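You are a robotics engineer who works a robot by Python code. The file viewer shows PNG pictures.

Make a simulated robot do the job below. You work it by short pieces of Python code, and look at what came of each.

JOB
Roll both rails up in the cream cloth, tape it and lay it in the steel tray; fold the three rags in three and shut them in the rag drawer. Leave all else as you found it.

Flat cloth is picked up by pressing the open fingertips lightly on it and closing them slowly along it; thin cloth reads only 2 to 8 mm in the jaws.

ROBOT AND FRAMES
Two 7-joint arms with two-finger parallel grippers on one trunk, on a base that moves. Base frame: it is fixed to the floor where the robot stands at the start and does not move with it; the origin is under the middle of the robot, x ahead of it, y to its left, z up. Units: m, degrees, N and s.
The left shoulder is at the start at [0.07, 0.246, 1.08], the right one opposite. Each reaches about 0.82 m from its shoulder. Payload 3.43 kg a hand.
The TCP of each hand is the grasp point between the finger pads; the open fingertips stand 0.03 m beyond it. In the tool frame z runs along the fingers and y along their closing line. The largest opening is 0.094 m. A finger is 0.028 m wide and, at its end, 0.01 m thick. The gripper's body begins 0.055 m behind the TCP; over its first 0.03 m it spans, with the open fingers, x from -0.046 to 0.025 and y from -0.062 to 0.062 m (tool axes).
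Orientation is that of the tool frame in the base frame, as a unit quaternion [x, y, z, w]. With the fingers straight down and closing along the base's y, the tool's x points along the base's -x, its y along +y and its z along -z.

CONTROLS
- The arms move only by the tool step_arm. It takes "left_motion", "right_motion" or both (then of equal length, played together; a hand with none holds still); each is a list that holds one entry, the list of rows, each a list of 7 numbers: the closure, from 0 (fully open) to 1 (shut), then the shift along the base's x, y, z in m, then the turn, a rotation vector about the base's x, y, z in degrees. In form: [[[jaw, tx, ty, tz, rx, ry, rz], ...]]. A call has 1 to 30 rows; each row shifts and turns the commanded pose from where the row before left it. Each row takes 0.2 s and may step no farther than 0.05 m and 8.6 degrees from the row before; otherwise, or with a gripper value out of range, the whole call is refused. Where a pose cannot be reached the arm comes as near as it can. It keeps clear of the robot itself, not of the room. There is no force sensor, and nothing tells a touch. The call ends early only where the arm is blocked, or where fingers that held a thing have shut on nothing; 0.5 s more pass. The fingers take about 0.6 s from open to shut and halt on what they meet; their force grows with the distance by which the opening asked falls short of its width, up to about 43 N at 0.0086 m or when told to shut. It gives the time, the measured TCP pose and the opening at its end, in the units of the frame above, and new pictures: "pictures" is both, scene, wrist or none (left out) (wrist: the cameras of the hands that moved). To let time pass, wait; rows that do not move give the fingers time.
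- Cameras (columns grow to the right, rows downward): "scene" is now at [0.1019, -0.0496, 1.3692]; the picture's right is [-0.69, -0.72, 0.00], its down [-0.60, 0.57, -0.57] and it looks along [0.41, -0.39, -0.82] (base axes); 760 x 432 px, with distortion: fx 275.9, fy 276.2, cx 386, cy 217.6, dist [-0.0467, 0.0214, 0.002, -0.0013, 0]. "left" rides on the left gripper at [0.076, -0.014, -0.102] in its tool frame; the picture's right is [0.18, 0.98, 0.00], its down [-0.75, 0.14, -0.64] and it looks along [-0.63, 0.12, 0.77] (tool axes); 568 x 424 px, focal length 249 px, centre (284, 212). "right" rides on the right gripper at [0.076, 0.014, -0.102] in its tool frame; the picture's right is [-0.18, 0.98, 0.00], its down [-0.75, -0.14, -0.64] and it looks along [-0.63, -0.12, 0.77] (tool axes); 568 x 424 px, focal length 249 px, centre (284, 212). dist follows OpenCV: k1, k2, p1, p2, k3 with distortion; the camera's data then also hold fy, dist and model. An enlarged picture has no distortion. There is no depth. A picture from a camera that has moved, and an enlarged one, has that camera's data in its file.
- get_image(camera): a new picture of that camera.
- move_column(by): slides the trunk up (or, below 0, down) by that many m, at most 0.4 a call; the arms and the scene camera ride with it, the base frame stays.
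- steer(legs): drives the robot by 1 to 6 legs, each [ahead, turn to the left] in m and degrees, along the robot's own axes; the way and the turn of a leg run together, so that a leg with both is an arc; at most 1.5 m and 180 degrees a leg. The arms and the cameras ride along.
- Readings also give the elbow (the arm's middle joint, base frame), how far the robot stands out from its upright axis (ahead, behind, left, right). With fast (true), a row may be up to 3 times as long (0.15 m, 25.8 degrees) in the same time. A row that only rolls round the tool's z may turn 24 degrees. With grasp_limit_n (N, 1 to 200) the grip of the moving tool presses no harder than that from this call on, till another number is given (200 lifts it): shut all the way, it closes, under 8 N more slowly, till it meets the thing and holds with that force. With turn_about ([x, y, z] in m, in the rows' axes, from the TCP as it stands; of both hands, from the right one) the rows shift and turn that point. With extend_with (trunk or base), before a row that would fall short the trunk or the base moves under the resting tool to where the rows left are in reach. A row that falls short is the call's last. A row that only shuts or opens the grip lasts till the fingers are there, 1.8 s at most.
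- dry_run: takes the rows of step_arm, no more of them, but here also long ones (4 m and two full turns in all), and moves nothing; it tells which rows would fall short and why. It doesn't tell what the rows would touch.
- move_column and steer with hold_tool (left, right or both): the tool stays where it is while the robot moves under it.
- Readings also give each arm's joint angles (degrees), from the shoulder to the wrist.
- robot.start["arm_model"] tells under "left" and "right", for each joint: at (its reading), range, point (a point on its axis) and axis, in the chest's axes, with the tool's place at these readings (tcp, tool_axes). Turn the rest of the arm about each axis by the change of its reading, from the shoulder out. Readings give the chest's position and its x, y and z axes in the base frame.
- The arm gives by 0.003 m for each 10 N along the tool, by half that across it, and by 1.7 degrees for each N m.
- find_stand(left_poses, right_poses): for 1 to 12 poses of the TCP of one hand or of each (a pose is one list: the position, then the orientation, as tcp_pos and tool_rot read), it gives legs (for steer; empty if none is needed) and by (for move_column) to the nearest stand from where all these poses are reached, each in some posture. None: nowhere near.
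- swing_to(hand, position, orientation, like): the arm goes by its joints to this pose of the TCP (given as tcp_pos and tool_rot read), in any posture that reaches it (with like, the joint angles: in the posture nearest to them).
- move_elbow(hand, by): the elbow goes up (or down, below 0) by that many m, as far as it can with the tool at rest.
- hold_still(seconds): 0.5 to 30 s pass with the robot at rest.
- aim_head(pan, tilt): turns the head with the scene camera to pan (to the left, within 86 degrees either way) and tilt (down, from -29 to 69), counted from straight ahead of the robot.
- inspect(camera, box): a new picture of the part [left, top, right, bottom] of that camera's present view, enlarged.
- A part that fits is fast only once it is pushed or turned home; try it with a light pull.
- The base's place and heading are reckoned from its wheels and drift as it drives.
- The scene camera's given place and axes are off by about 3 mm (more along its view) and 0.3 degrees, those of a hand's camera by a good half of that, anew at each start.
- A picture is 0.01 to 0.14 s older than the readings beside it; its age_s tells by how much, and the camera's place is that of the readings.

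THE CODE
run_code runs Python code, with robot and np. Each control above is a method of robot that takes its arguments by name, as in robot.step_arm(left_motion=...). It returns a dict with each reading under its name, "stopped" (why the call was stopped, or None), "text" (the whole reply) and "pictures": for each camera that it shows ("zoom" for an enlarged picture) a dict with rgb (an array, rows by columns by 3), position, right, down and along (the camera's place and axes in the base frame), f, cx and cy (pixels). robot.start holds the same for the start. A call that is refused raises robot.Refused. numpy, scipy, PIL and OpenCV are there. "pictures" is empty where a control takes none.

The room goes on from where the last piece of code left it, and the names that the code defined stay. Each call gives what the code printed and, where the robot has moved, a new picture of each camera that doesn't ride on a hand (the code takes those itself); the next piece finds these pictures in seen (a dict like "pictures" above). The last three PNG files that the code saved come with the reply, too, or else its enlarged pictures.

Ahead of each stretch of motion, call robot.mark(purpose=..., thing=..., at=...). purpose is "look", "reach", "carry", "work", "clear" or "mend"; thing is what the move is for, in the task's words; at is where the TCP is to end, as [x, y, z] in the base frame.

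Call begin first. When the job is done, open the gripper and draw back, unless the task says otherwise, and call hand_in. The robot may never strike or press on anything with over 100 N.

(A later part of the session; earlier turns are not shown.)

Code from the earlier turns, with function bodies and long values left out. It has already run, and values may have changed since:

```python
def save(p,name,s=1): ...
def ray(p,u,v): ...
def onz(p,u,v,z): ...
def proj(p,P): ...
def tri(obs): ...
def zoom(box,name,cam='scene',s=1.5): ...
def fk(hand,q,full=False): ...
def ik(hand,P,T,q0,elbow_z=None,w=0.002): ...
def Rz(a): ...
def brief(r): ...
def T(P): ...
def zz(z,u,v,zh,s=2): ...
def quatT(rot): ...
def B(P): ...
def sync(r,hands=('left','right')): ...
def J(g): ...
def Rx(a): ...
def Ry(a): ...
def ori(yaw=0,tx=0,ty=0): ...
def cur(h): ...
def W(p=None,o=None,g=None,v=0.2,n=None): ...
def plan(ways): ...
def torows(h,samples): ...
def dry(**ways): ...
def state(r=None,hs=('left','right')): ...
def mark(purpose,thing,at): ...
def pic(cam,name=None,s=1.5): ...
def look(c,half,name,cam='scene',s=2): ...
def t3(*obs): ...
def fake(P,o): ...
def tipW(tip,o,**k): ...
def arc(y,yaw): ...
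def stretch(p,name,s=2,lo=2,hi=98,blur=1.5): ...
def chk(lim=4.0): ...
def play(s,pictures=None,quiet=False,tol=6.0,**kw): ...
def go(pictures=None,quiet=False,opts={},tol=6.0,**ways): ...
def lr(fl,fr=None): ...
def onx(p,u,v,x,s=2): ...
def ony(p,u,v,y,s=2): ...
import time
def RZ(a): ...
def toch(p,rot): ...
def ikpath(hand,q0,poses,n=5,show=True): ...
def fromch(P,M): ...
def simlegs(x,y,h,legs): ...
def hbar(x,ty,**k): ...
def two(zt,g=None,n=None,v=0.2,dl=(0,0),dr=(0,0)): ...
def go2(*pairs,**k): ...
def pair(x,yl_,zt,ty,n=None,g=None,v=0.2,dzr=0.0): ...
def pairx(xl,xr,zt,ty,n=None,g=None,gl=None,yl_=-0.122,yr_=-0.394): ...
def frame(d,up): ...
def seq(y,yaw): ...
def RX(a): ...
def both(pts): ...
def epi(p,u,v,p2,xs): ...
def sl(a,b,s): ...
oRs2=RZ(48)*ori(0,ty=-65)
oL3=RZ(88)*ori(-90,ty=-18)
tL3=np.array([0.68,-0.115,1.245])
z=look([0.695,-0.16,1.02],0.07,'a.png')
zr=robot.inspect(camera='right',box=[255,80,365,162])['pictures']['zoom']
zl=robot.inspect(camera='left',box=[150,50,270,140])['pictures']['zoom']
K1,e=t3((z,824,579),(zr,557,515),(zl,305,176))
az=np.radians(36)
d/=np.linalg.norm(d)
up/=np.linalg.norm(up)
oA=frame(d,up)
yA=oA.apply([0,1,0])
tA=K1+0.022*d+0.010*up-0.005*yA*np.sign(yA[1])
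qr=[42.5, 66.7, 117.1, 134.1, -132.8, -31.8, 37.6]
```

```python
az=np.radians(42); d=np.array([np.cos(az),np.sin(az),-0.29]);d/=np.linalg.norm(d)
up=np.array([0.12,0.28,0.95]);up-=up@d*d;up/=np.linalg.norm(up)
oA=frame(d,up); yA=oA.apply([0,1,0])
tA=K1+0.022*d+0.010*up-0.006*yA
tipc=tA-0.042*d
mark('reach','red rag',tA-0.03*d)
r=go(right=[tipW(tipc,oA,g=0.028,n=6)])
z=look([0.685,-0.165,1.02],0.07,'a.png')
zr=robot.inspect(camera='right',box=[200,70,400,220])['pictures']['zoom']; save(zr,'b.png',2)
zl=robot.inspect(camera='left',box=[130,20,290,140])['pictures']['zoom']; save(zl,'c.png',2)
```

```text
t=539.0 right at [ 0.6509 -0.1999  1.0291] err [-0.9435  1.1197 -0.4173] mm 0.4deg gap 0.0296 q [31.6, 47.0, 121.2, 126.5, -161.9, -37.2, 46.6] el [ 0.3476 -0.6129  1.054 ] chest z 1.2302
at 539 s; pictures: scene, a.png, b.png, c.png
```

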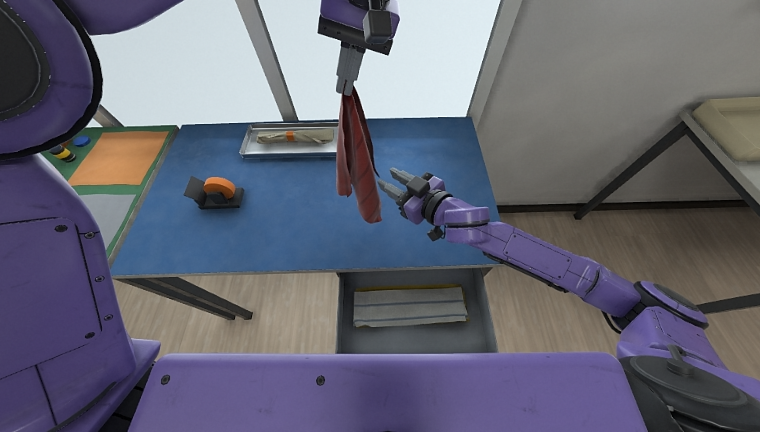

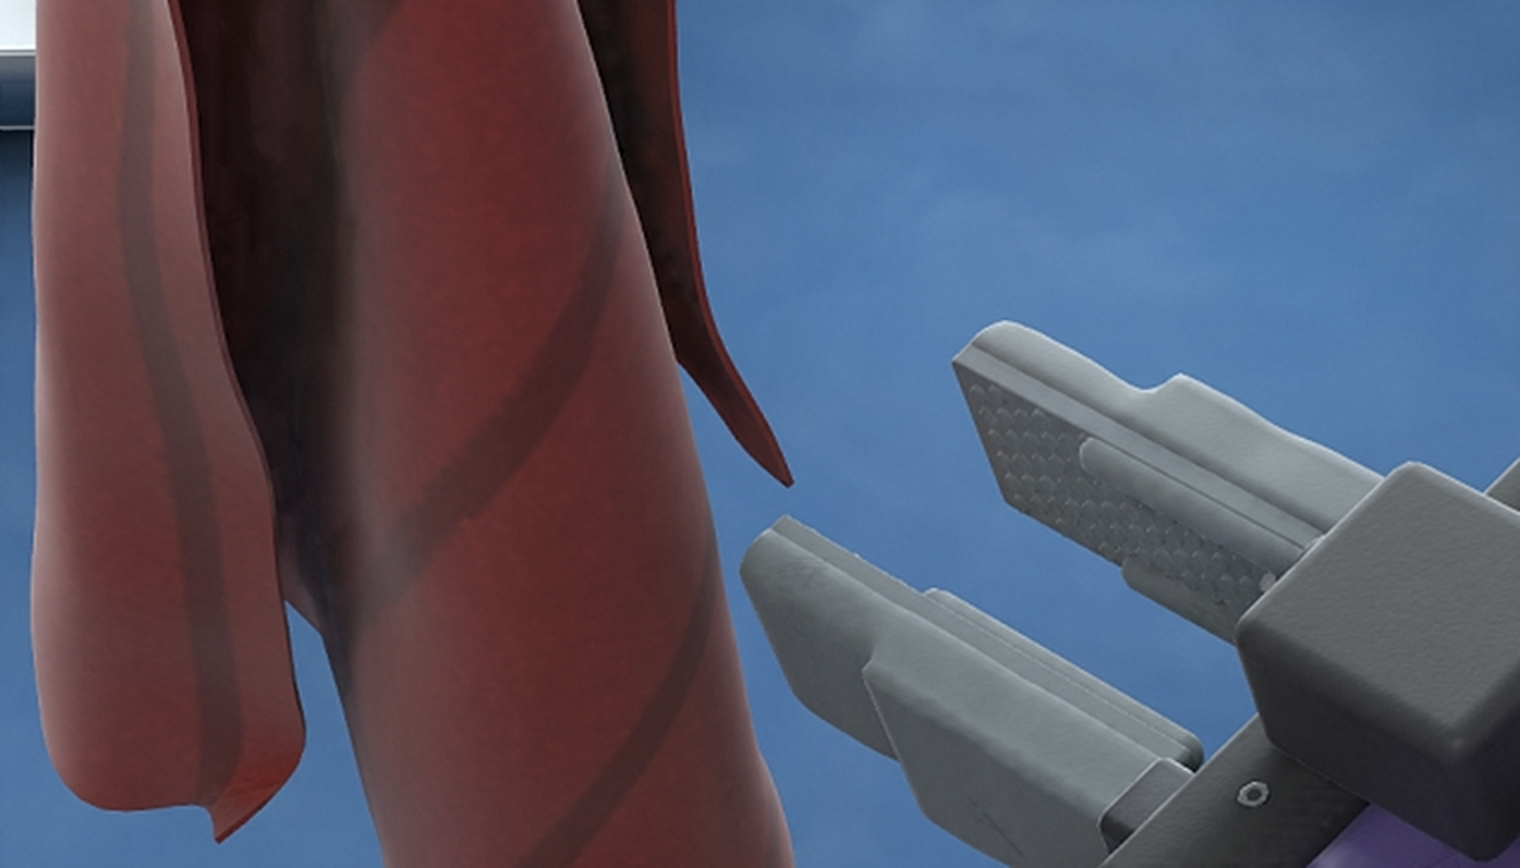

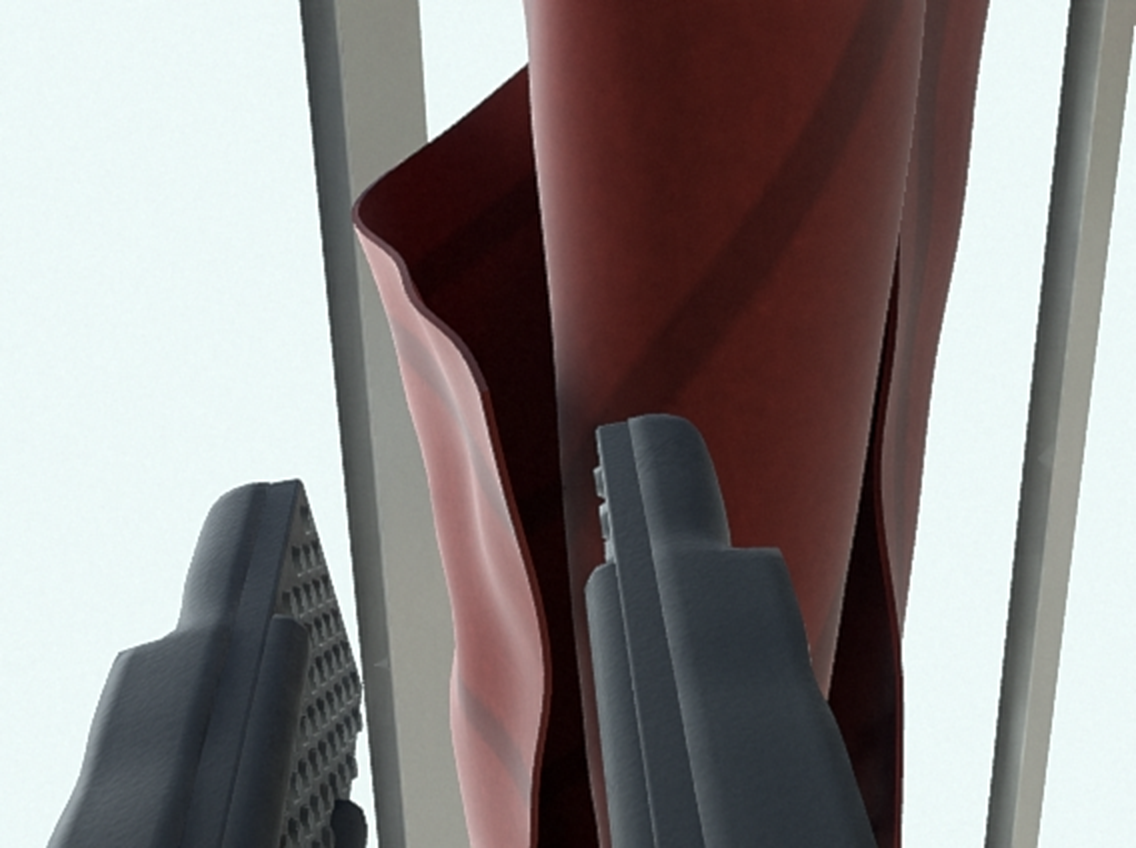

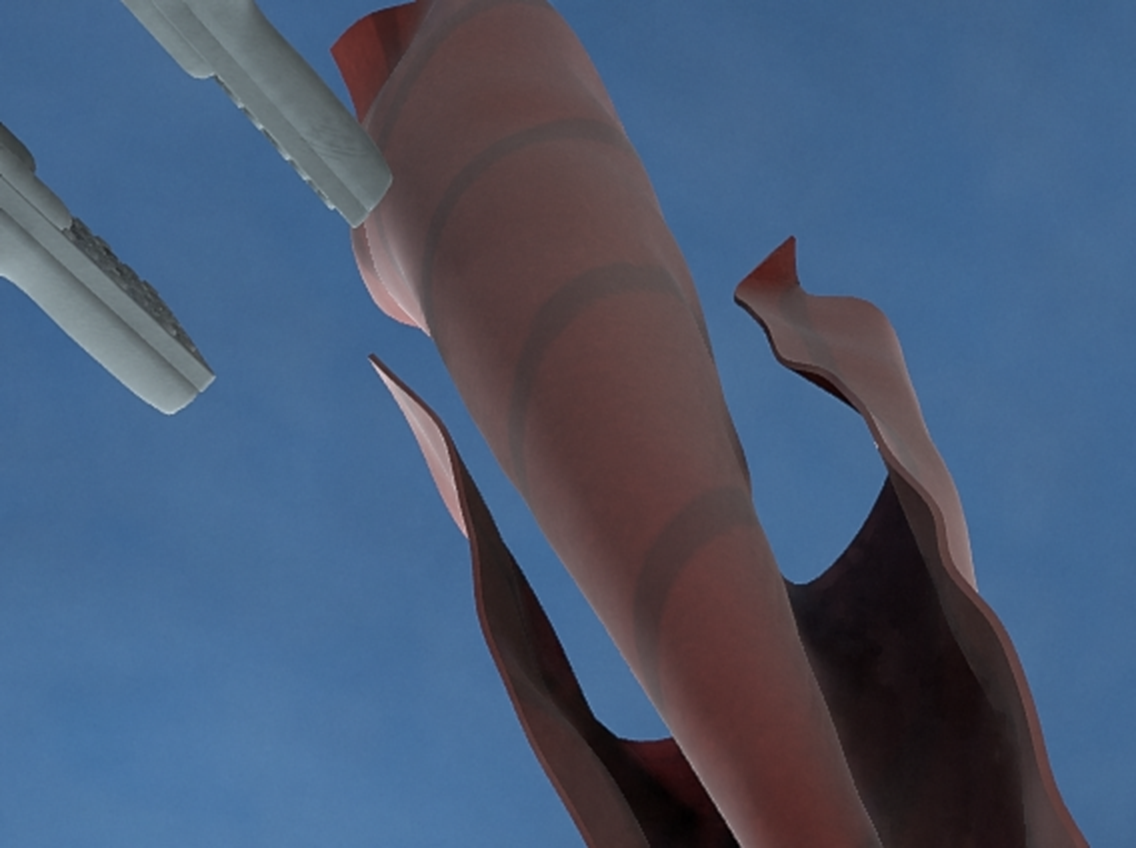

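```python
K,e=t3((z,791,486),(zr,486,392),(zl,372,355)); loc=oA.inv().apply(K-tipc); print(K,e,loc)
t1=tipc+oA.apply([loc[0]-0.010,loc[1]-0.006,loc[2]-0.002])
tA=tipc+oA.apply([loc[0]-0.010,loc[1]-0.010,loc[2]+0.022])
r=go(right=[tipW(t1,oA,n=2),tipW(tA,oA,n=3)])
z=look([0.685,-0.165,1.02],0.07,'a.png')
zr=robot.inspect(camera='right',box=[200,70,400,220])['pictures']['zoom']; save(zr,'b.png',2)
zl=robot.inspect(camera='left',box=[130,20,290,140])['pictures']['zoom']; save(zl,'c.png',2)
```

```text
[ 0.6845 -0.1677  1.006 ] [0.0012, 0.0005, 0.0009] [0.0092 0.004  0.0212]
t=540.7 right at [ 0.6866 -0.1754  1.0187] err [-0.253   1.8208 -0.3102] mm 0.4deg gap 0.0296 q [36.2, 39.6, 118.6, 117.0, -160.9, -35.7, 44.1] el [ 0.3756 -0.5839  1.045 ] chest z 1.2302
at 542 s; pictures: scene, a.png, b.png, c.png
```

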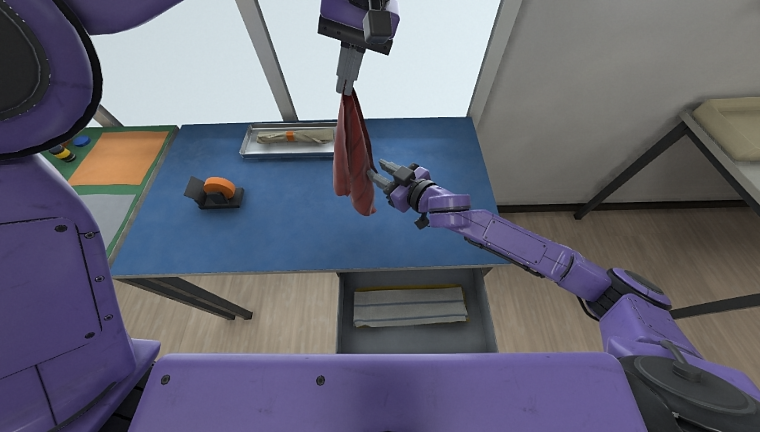

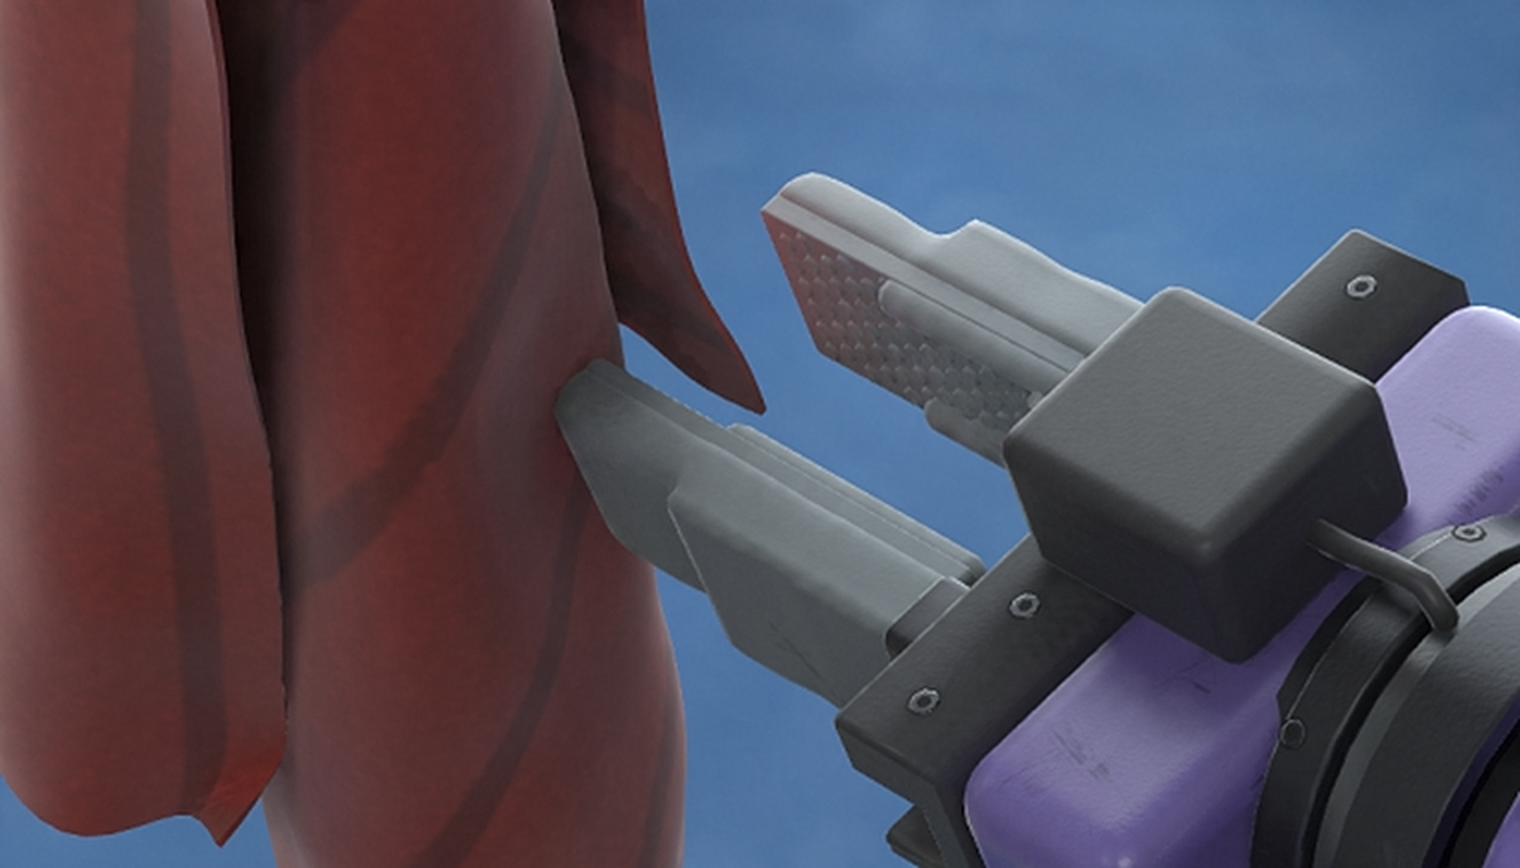

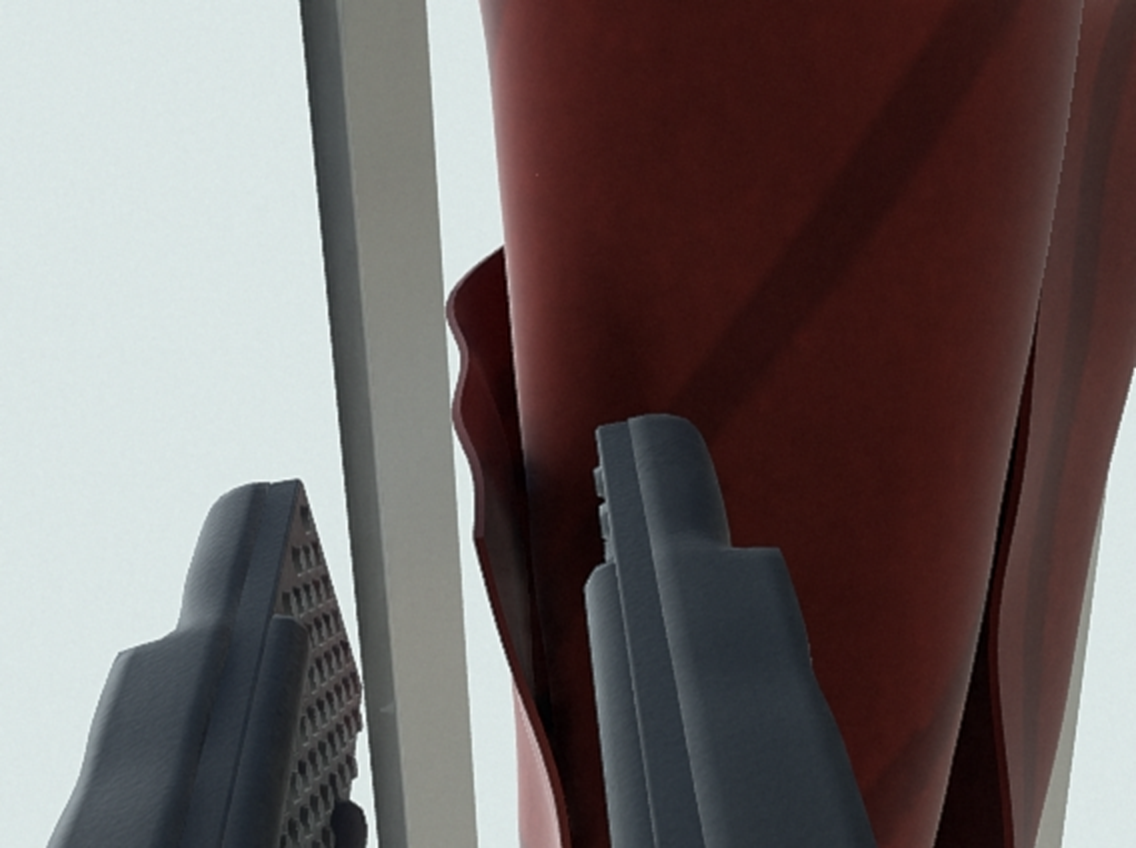

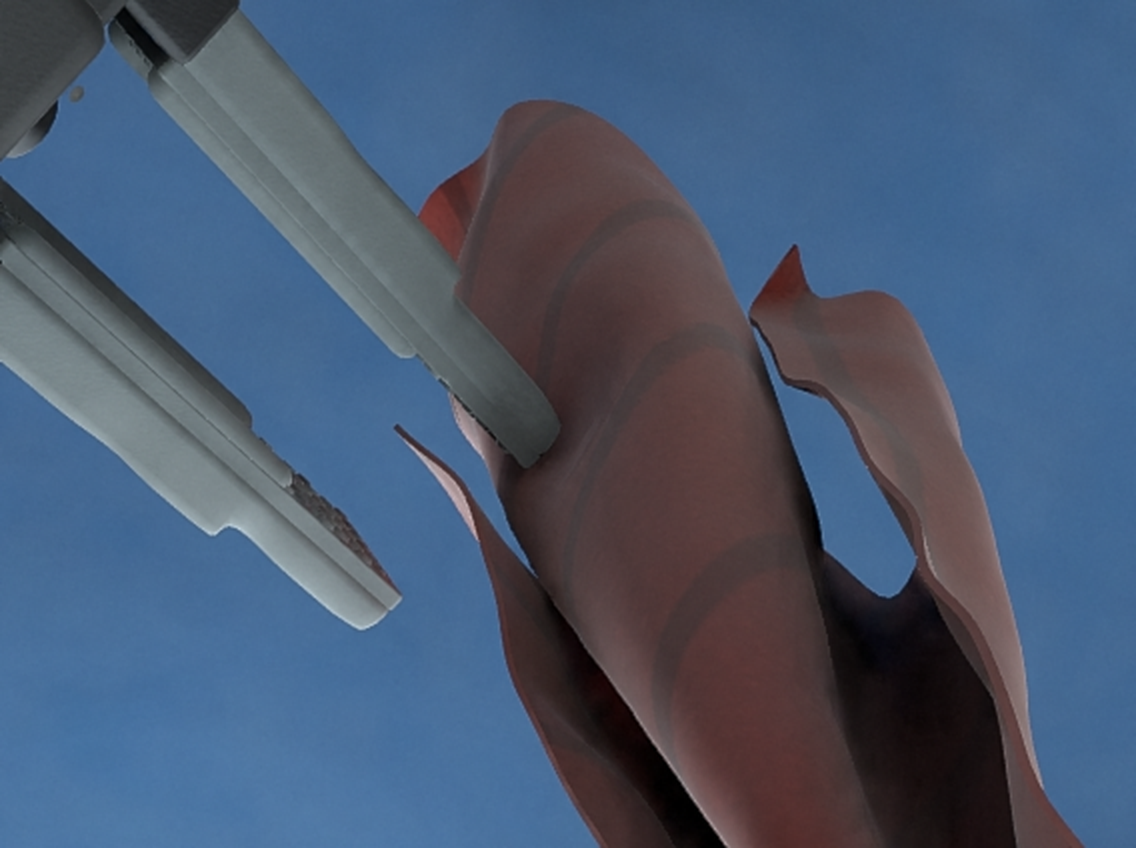

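```python
K,e=t3((z,762,413),(zr,480,540),(zl,397,427)); loc=oA.inv().apply(K-tA); print(K,e,loc)
if loc[2]<-0.011:
    tA2=tA+oA.apply([loc[0]-0.011,-0.002,0.002 if loc[2]>-0.017 else 0])
    r=go(right=[tipW(tA2,oA,g=0.0,n=5)],opts=dict(grasp_limit_n=35)); tA=tA2
    z=look([0.685,-0.165,1.02],0.07,'a.png')
    zr=robot.inspect(camera='right',box=[200,70,400,220])['pictures']['zoom']; save(zr,'b.png',2)
    zl=robot.inspect(camera='left',box=[130,20,290,140])['pictures']['zoom']; save(zl,'c.png',2)
```

```text
[ 0.6971 -0.1644  1.0048] [0.0011, 0.0003, 0.001] [ 0.0087  0.0038 -0.0106]
at 542 s; pictures: none, as the robot has not moved
```

```python
tA=tA+oA.apply([-0.002,-0.011,0.005])
r=go(right=[tipW(tA,oA,n=3)])
time.sleep(1)
z=look([0.695,-0.17,1.02],0.07,'a.png')
zr=robot.inspect(camera='right',box=[200,70,400,220])['pictures']['zoom']; save(zr,'b.png',2)
zl=robot.inspect(camera='left',box=[130,20,290,140])['pictures']['zoom']; save(zl,'c.png',2)
```

```text
t=542.7 right at [ 0.698  -0.1802  1.0205] err [-0.3407  1.0819 -0.3758] mm 0.4deg gap 0.0296 q [38.2, 39.9, 118.1, 115.2, -159.1, -34.3, 43.1] el [ 0.3812 -0.5854  1.051 ] chest z 1.2302
at 543 s; pictures: scene, a.png, b.png, c.png
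```

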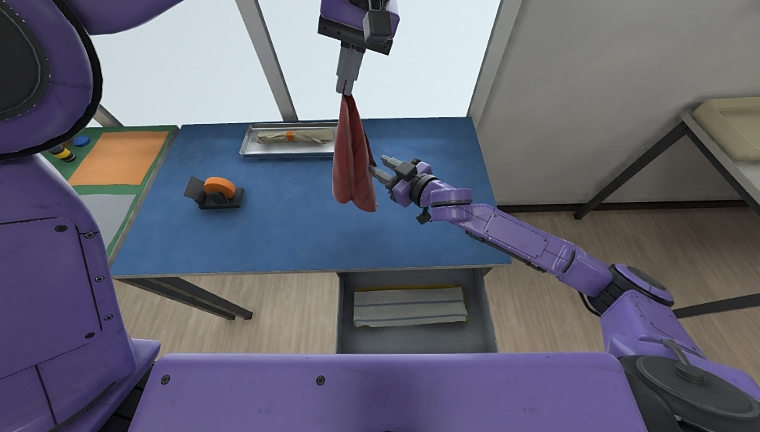

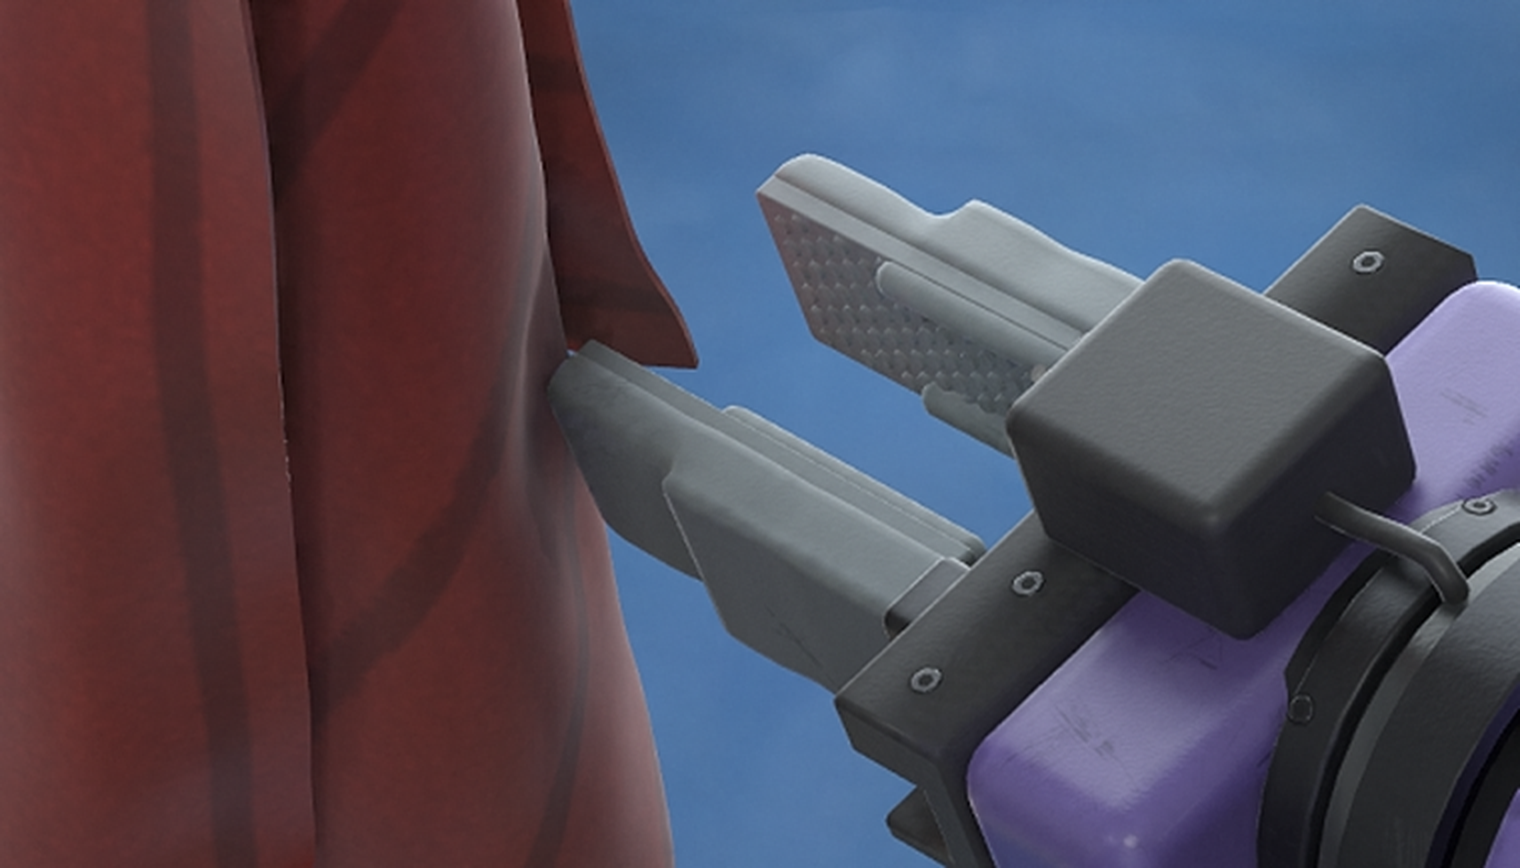

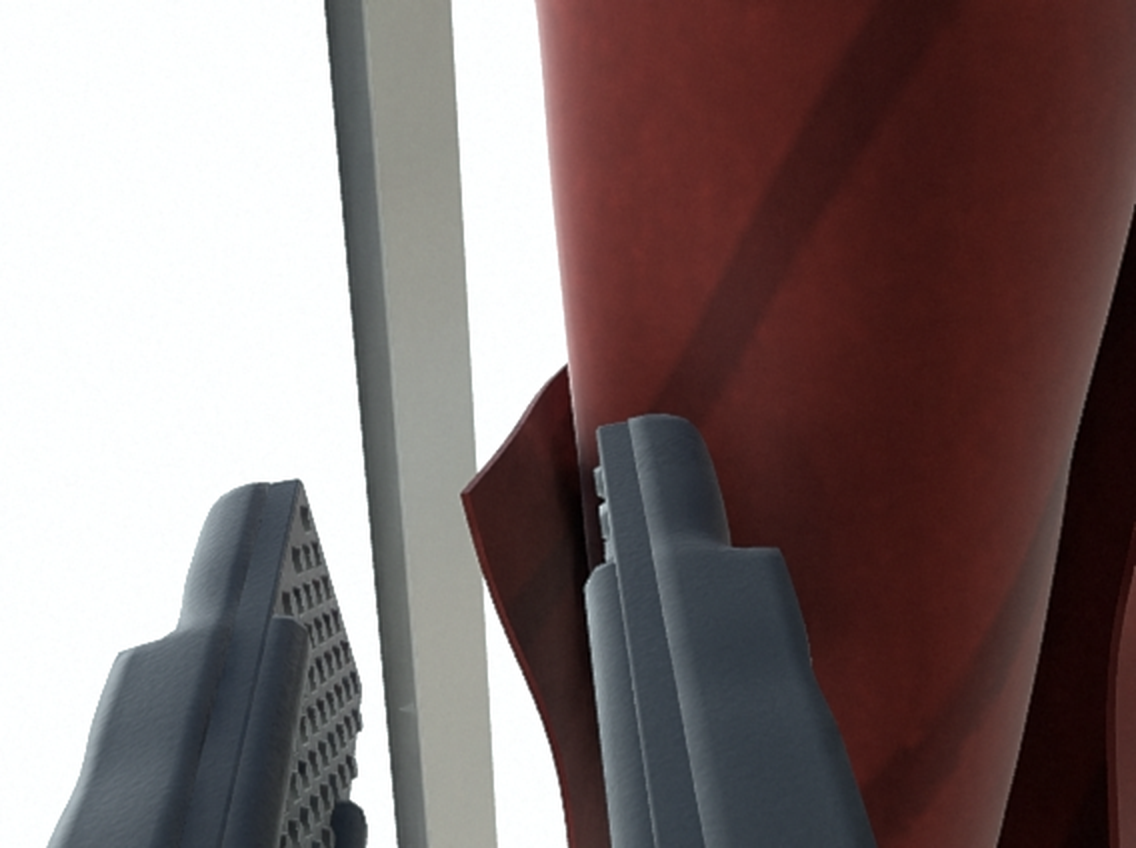

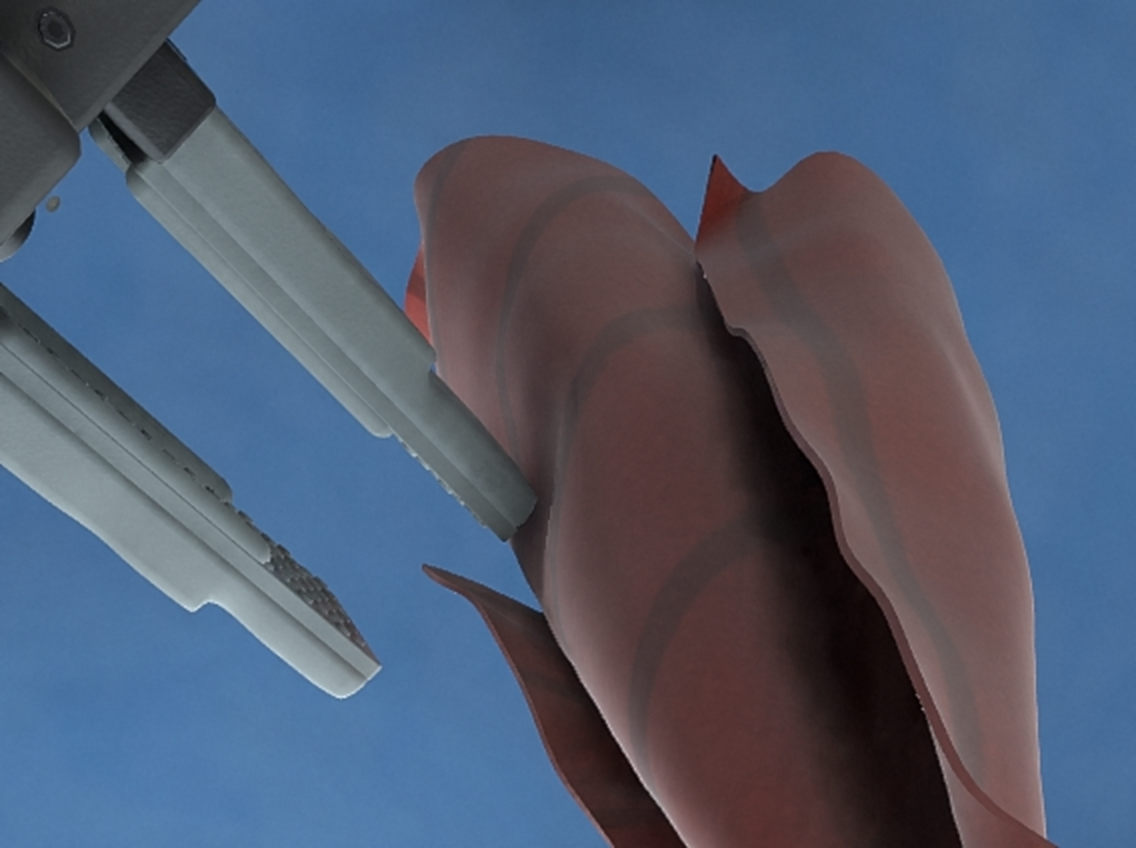

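```python
tA=tA+oA.apply([0.0,0.019,0.004])
r=go(right=[tipW(tA,oA,n=3)])
time.sleep(1)
z=look([0.695,-0.16,1.02],0.07,'a.png')
zr=robot.inspect(camera='right',box=[200,70,400,220])['pictures']['zoom']; save(zr,'b.png',2)
zl=robot.inspect(camera='left',box=[130,20,290,140])['pictures']['zoom']; save(zl,'c.png',2)
```

```text
t=544.0 right at [ 0.6874 -0.1637  1.0172] err [-0.653   1.4528 -0.2244] mm 0.6deg gap 0.0296 q [36.2, 37.1, 118.2, 115.8, -161.7, -36.8, 44.3] el [ 0.3797 -0.5733  1.04  ] chest z 1.2302
at 546 s; pictures: scene, a.png, b.png, c.png
```

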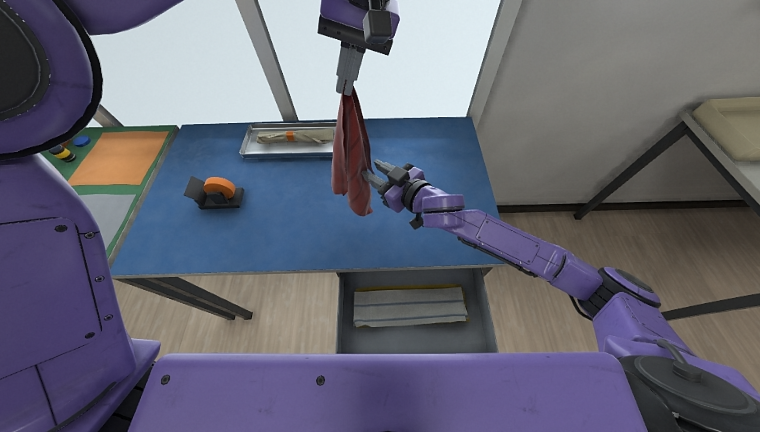

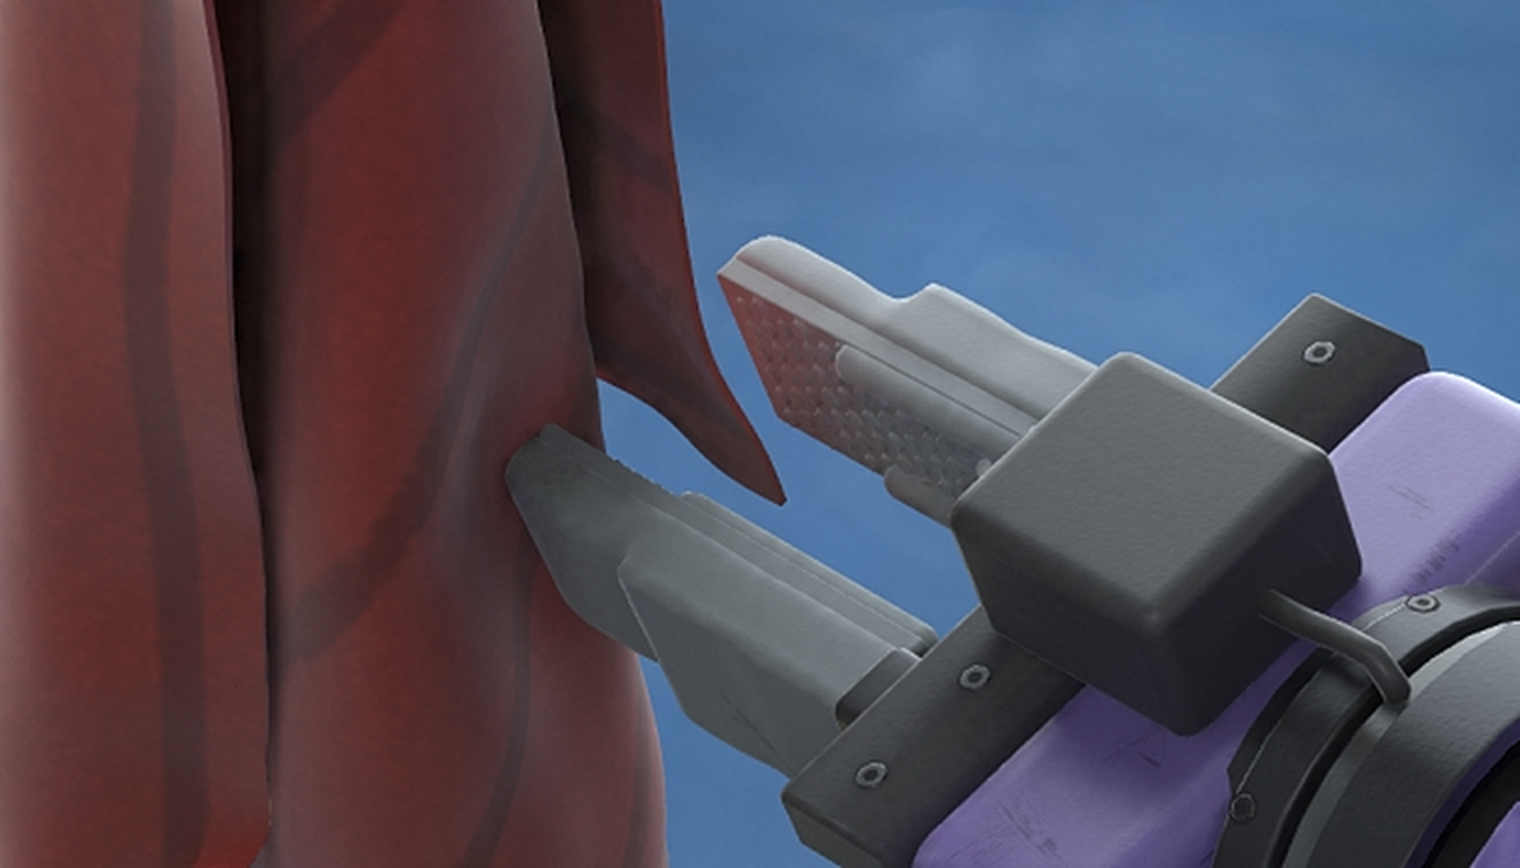

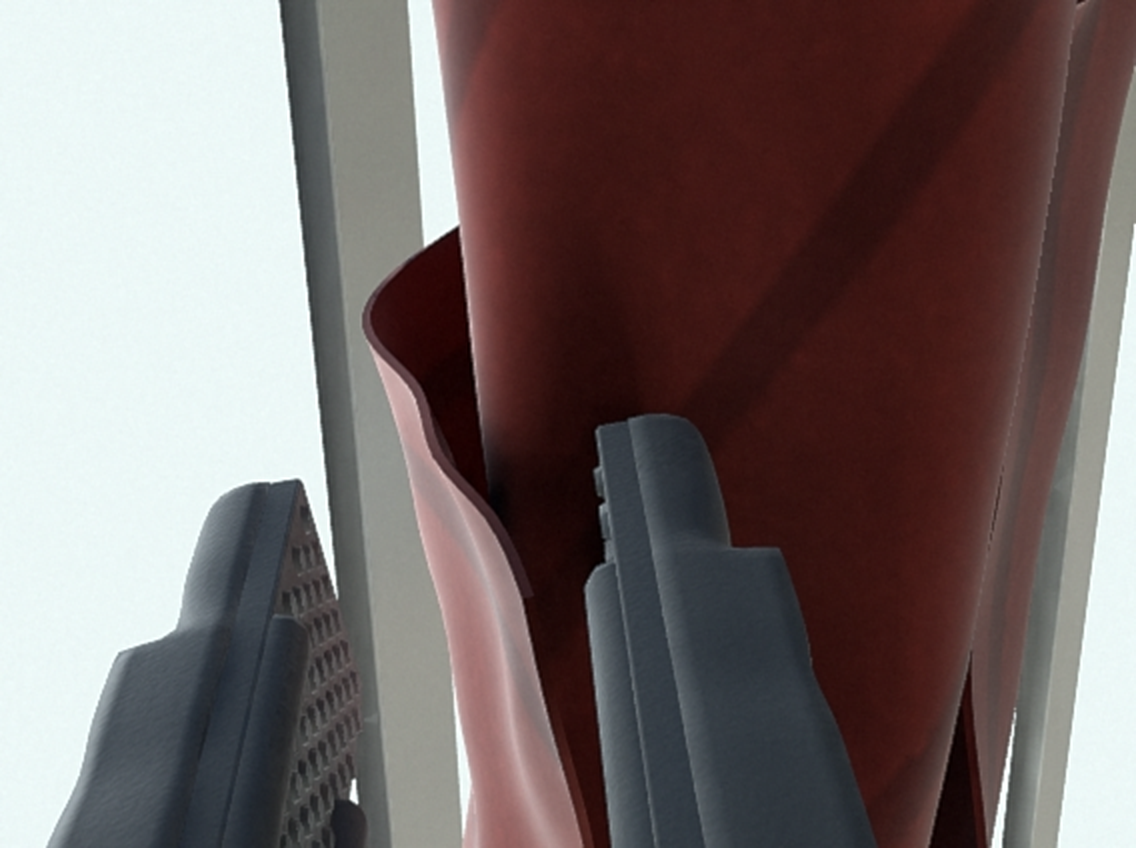

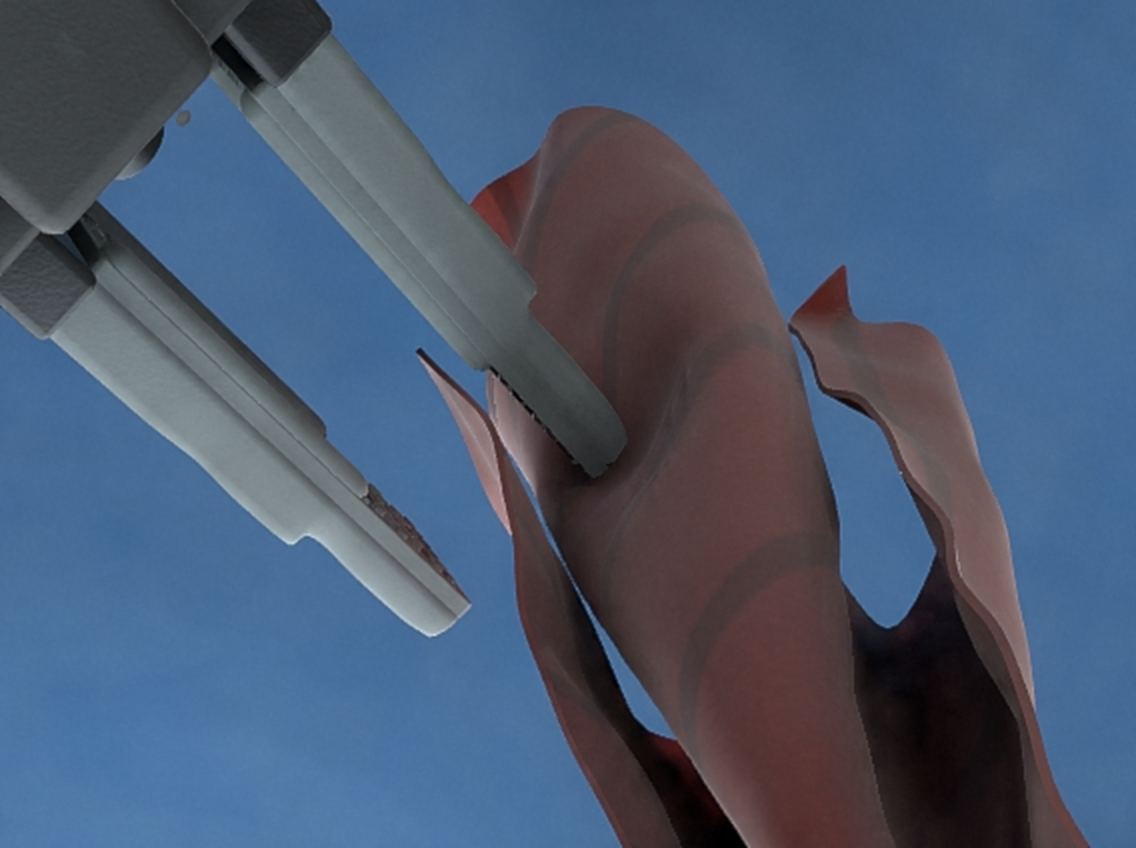

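```python
K,e=t3((z,784,503),(zr,528,597),(zl,419,350)); loc=oA.inv().apply(K-tA); print(K,e,loc)
tA=tA+oA.apply([0.0,0.006,-0.001])
r=go(right=[tipW(tA,oA,g=0.0,n=5)],opts=dict(grasp_limit_n=35))
z=look([0.695,-0.16,1.02],0.07,'a.png')
zr=robot.inspect(camera='right',box=[200,70,400,220])['pictures']['zoom']; save(zr,'b.png',2)
zl=robot.inspect(camera='left',box=[130,20,290,140])['pictures']['zoom']; save(zl,'c.png',2)
```

```text
[ 0.6862 -0.16    1.0067] [0.005, 0.0026, 0.003] [ 0.009   0.0063 -0.025 ]
t=546.9 right at [ 0.6827 -0.1601  1.0165] err [-0.5082  1.4372 -0.4648] mm 0.1deg gap 0.0019 q [35.8, 36.7, 118.1, 116.4, -162.0, -38.1, 44.6] el [ 0.3792 -0.5714  1.038 ] chest z 1.2302
at 548 s; pictures: scene, a.png, b.png, c.png
```

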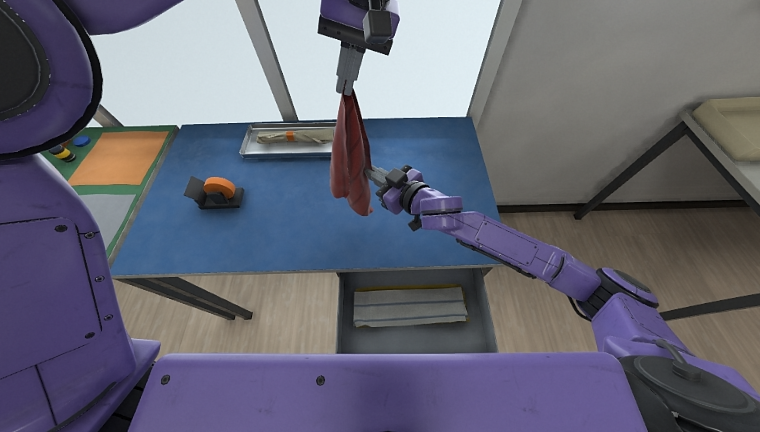

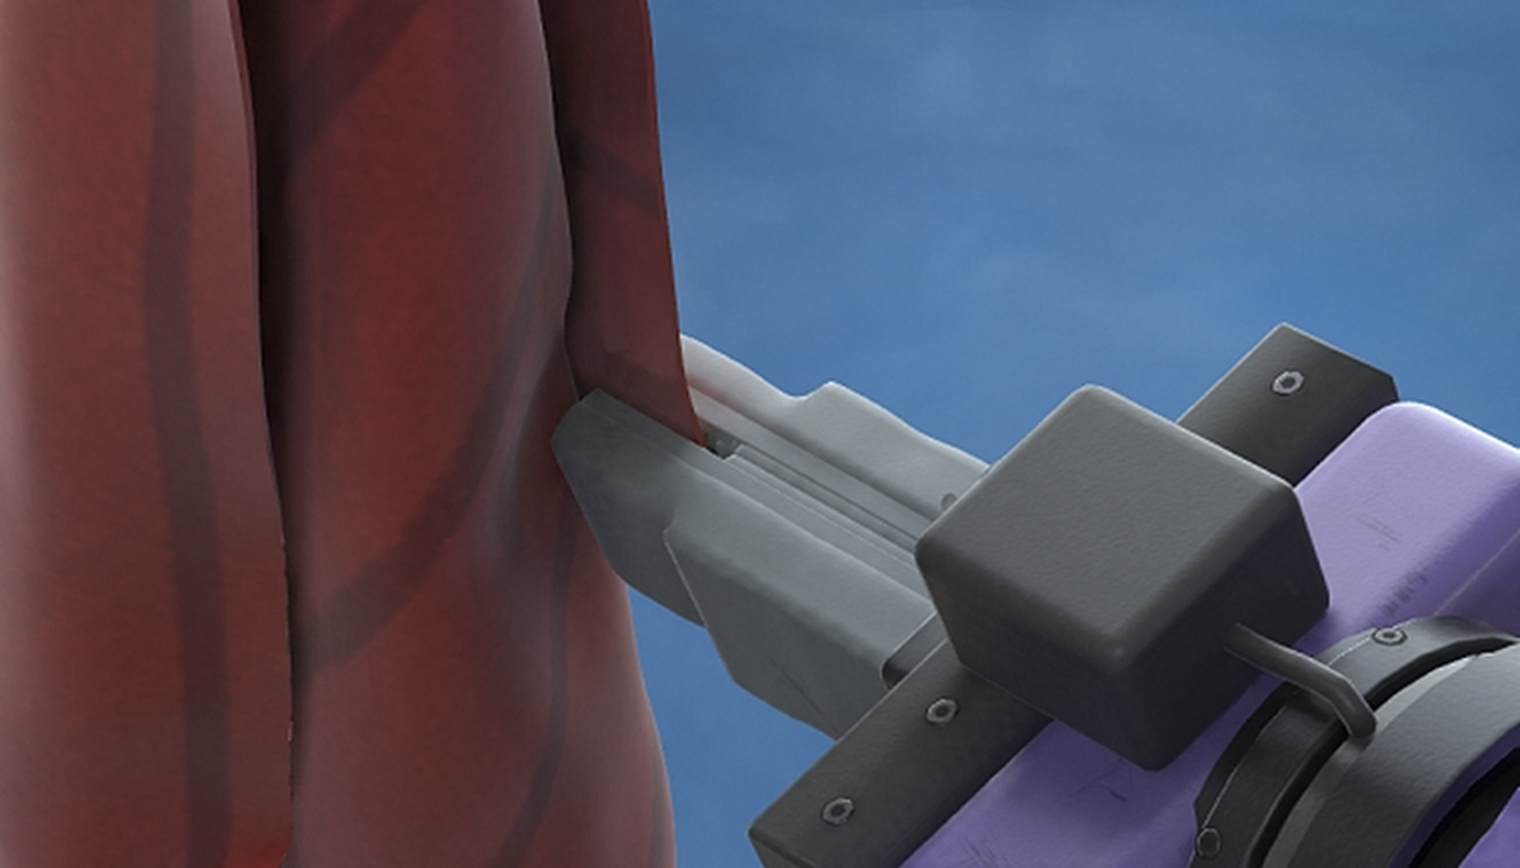

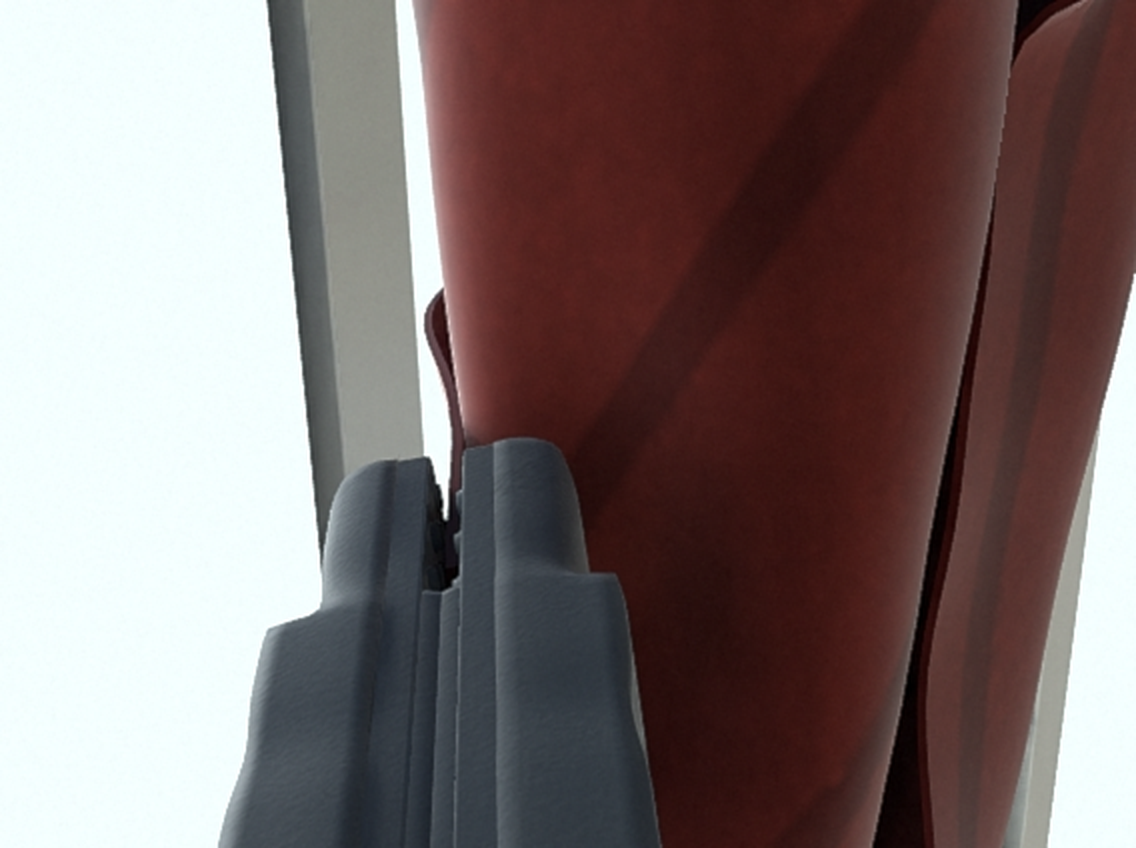

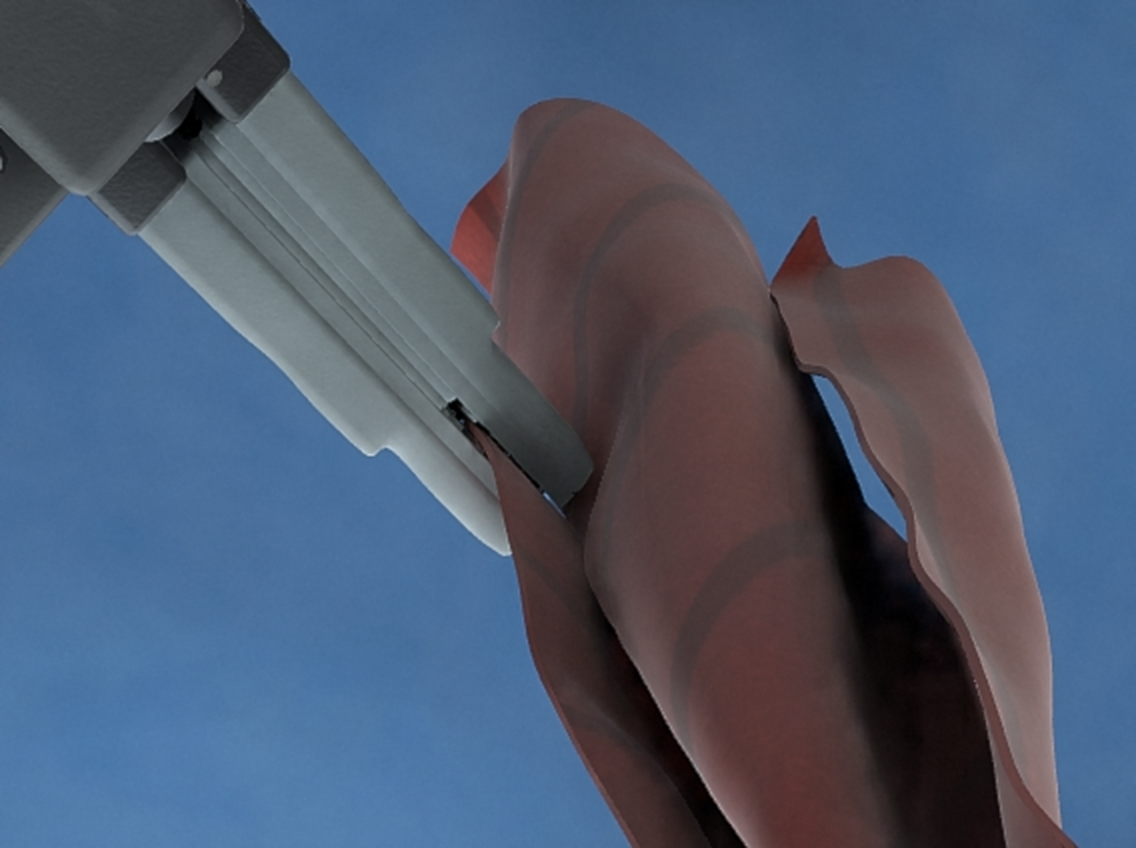

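```python
yl,yr,sk,rl,rr,dzl,dzr=-0.122,-0.378,0.0,0,0,0,0
ql=[149.1, -7.0, 36.2, 67.5, 11.4, -115.6, 75.0]; qr=[35.8, 36.7, 118.1, 116.4, -162.0, -38.1, 44.6]
oLe=ori(-90,ty=5); oRe=ori(90,ty=5)
mL=(np.array([0.61,-0.118,1.205]),sl(oL3,oLe,0.5)); mR=(np.array([0.63,-0.28,1.065]),sl(oA,oRe,0.5))
eL=(np.array([0.51,yl,1.14]),oLe); eR=(np.array([0.51,yr,1.14]),oRe)
ikpath('left',ql,[(tL3,oL3),mL,eL],n=2); ikpath('right',qr,[(tA,oA),mR,eR],n=3)
print(np.linalg.norm(mL[0]-mR[0]),np.linalg.norm(tL3-tA))
wl=[tipW(*mL,n=8),tipW(*eL,n=9)]; wr=[tipW(*mR,n=8),tipW(*eR,n=9)]
dry(left=wl,right=wr)
```

```text
[ 0.645 -0.116  1.225] [ 151.    4.   45.   83.    0. -106.   58.] 0.0 [0.23 0.24 0.24]
[ 0.61  -0.118  1.205] [ 150.   14.   53.   95.   -7. -101.   42.] 0.0 [0.23 0.29 0.24]
[ 0.56  -0.12   1.172] [146.  23.  60. 108. -14. -95.  27.] 0.0 [0.24 0.34 0.22]
[ 0.51  -0.122  1.14 ] [139.  30.  66. 119. -18. -92.  12.] 0.0 [0.25 0.37 0.19]
[ 0.68  -0.188  1.027] [  49.   50.  114.  125. -130.  -46.   31.] 0.0 [ 0.24 -0.45 -0.13]
[ 0.655 -0.234  1.046] [  59.   58.  116.  128. -100.  -59.   18.] 0.0 [ 0.23 -0.48 -0.08]
[ 0.63  -0.28   1.065] [ 67.  62. 117. 127. -76. -77.  11.] 0.0 [ 0.22 -0.49 -0.05]
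[ 0.59  -0.313  1.09 ] [ 77.  63. 116. 128. -56. -97.  14.] 0.0 [ 0.22 -0.49 -0.02]
[ 0.55  -0.345  1.115] [  88.   63.  111.  128.  -37. -116.   20.] 0.0 [ 0.23 -0.49  0.01]
[ 0.51  -0.378  1.14 ] [ 102.   62.  102.  128.  -17. -134.   28.] 0.0 [ 0.23 -0.49  0.04]
0.21504418150696394 0.2392248135234836
dry 17 rows: every row is in reach
at 548 s; pictures: scene
```

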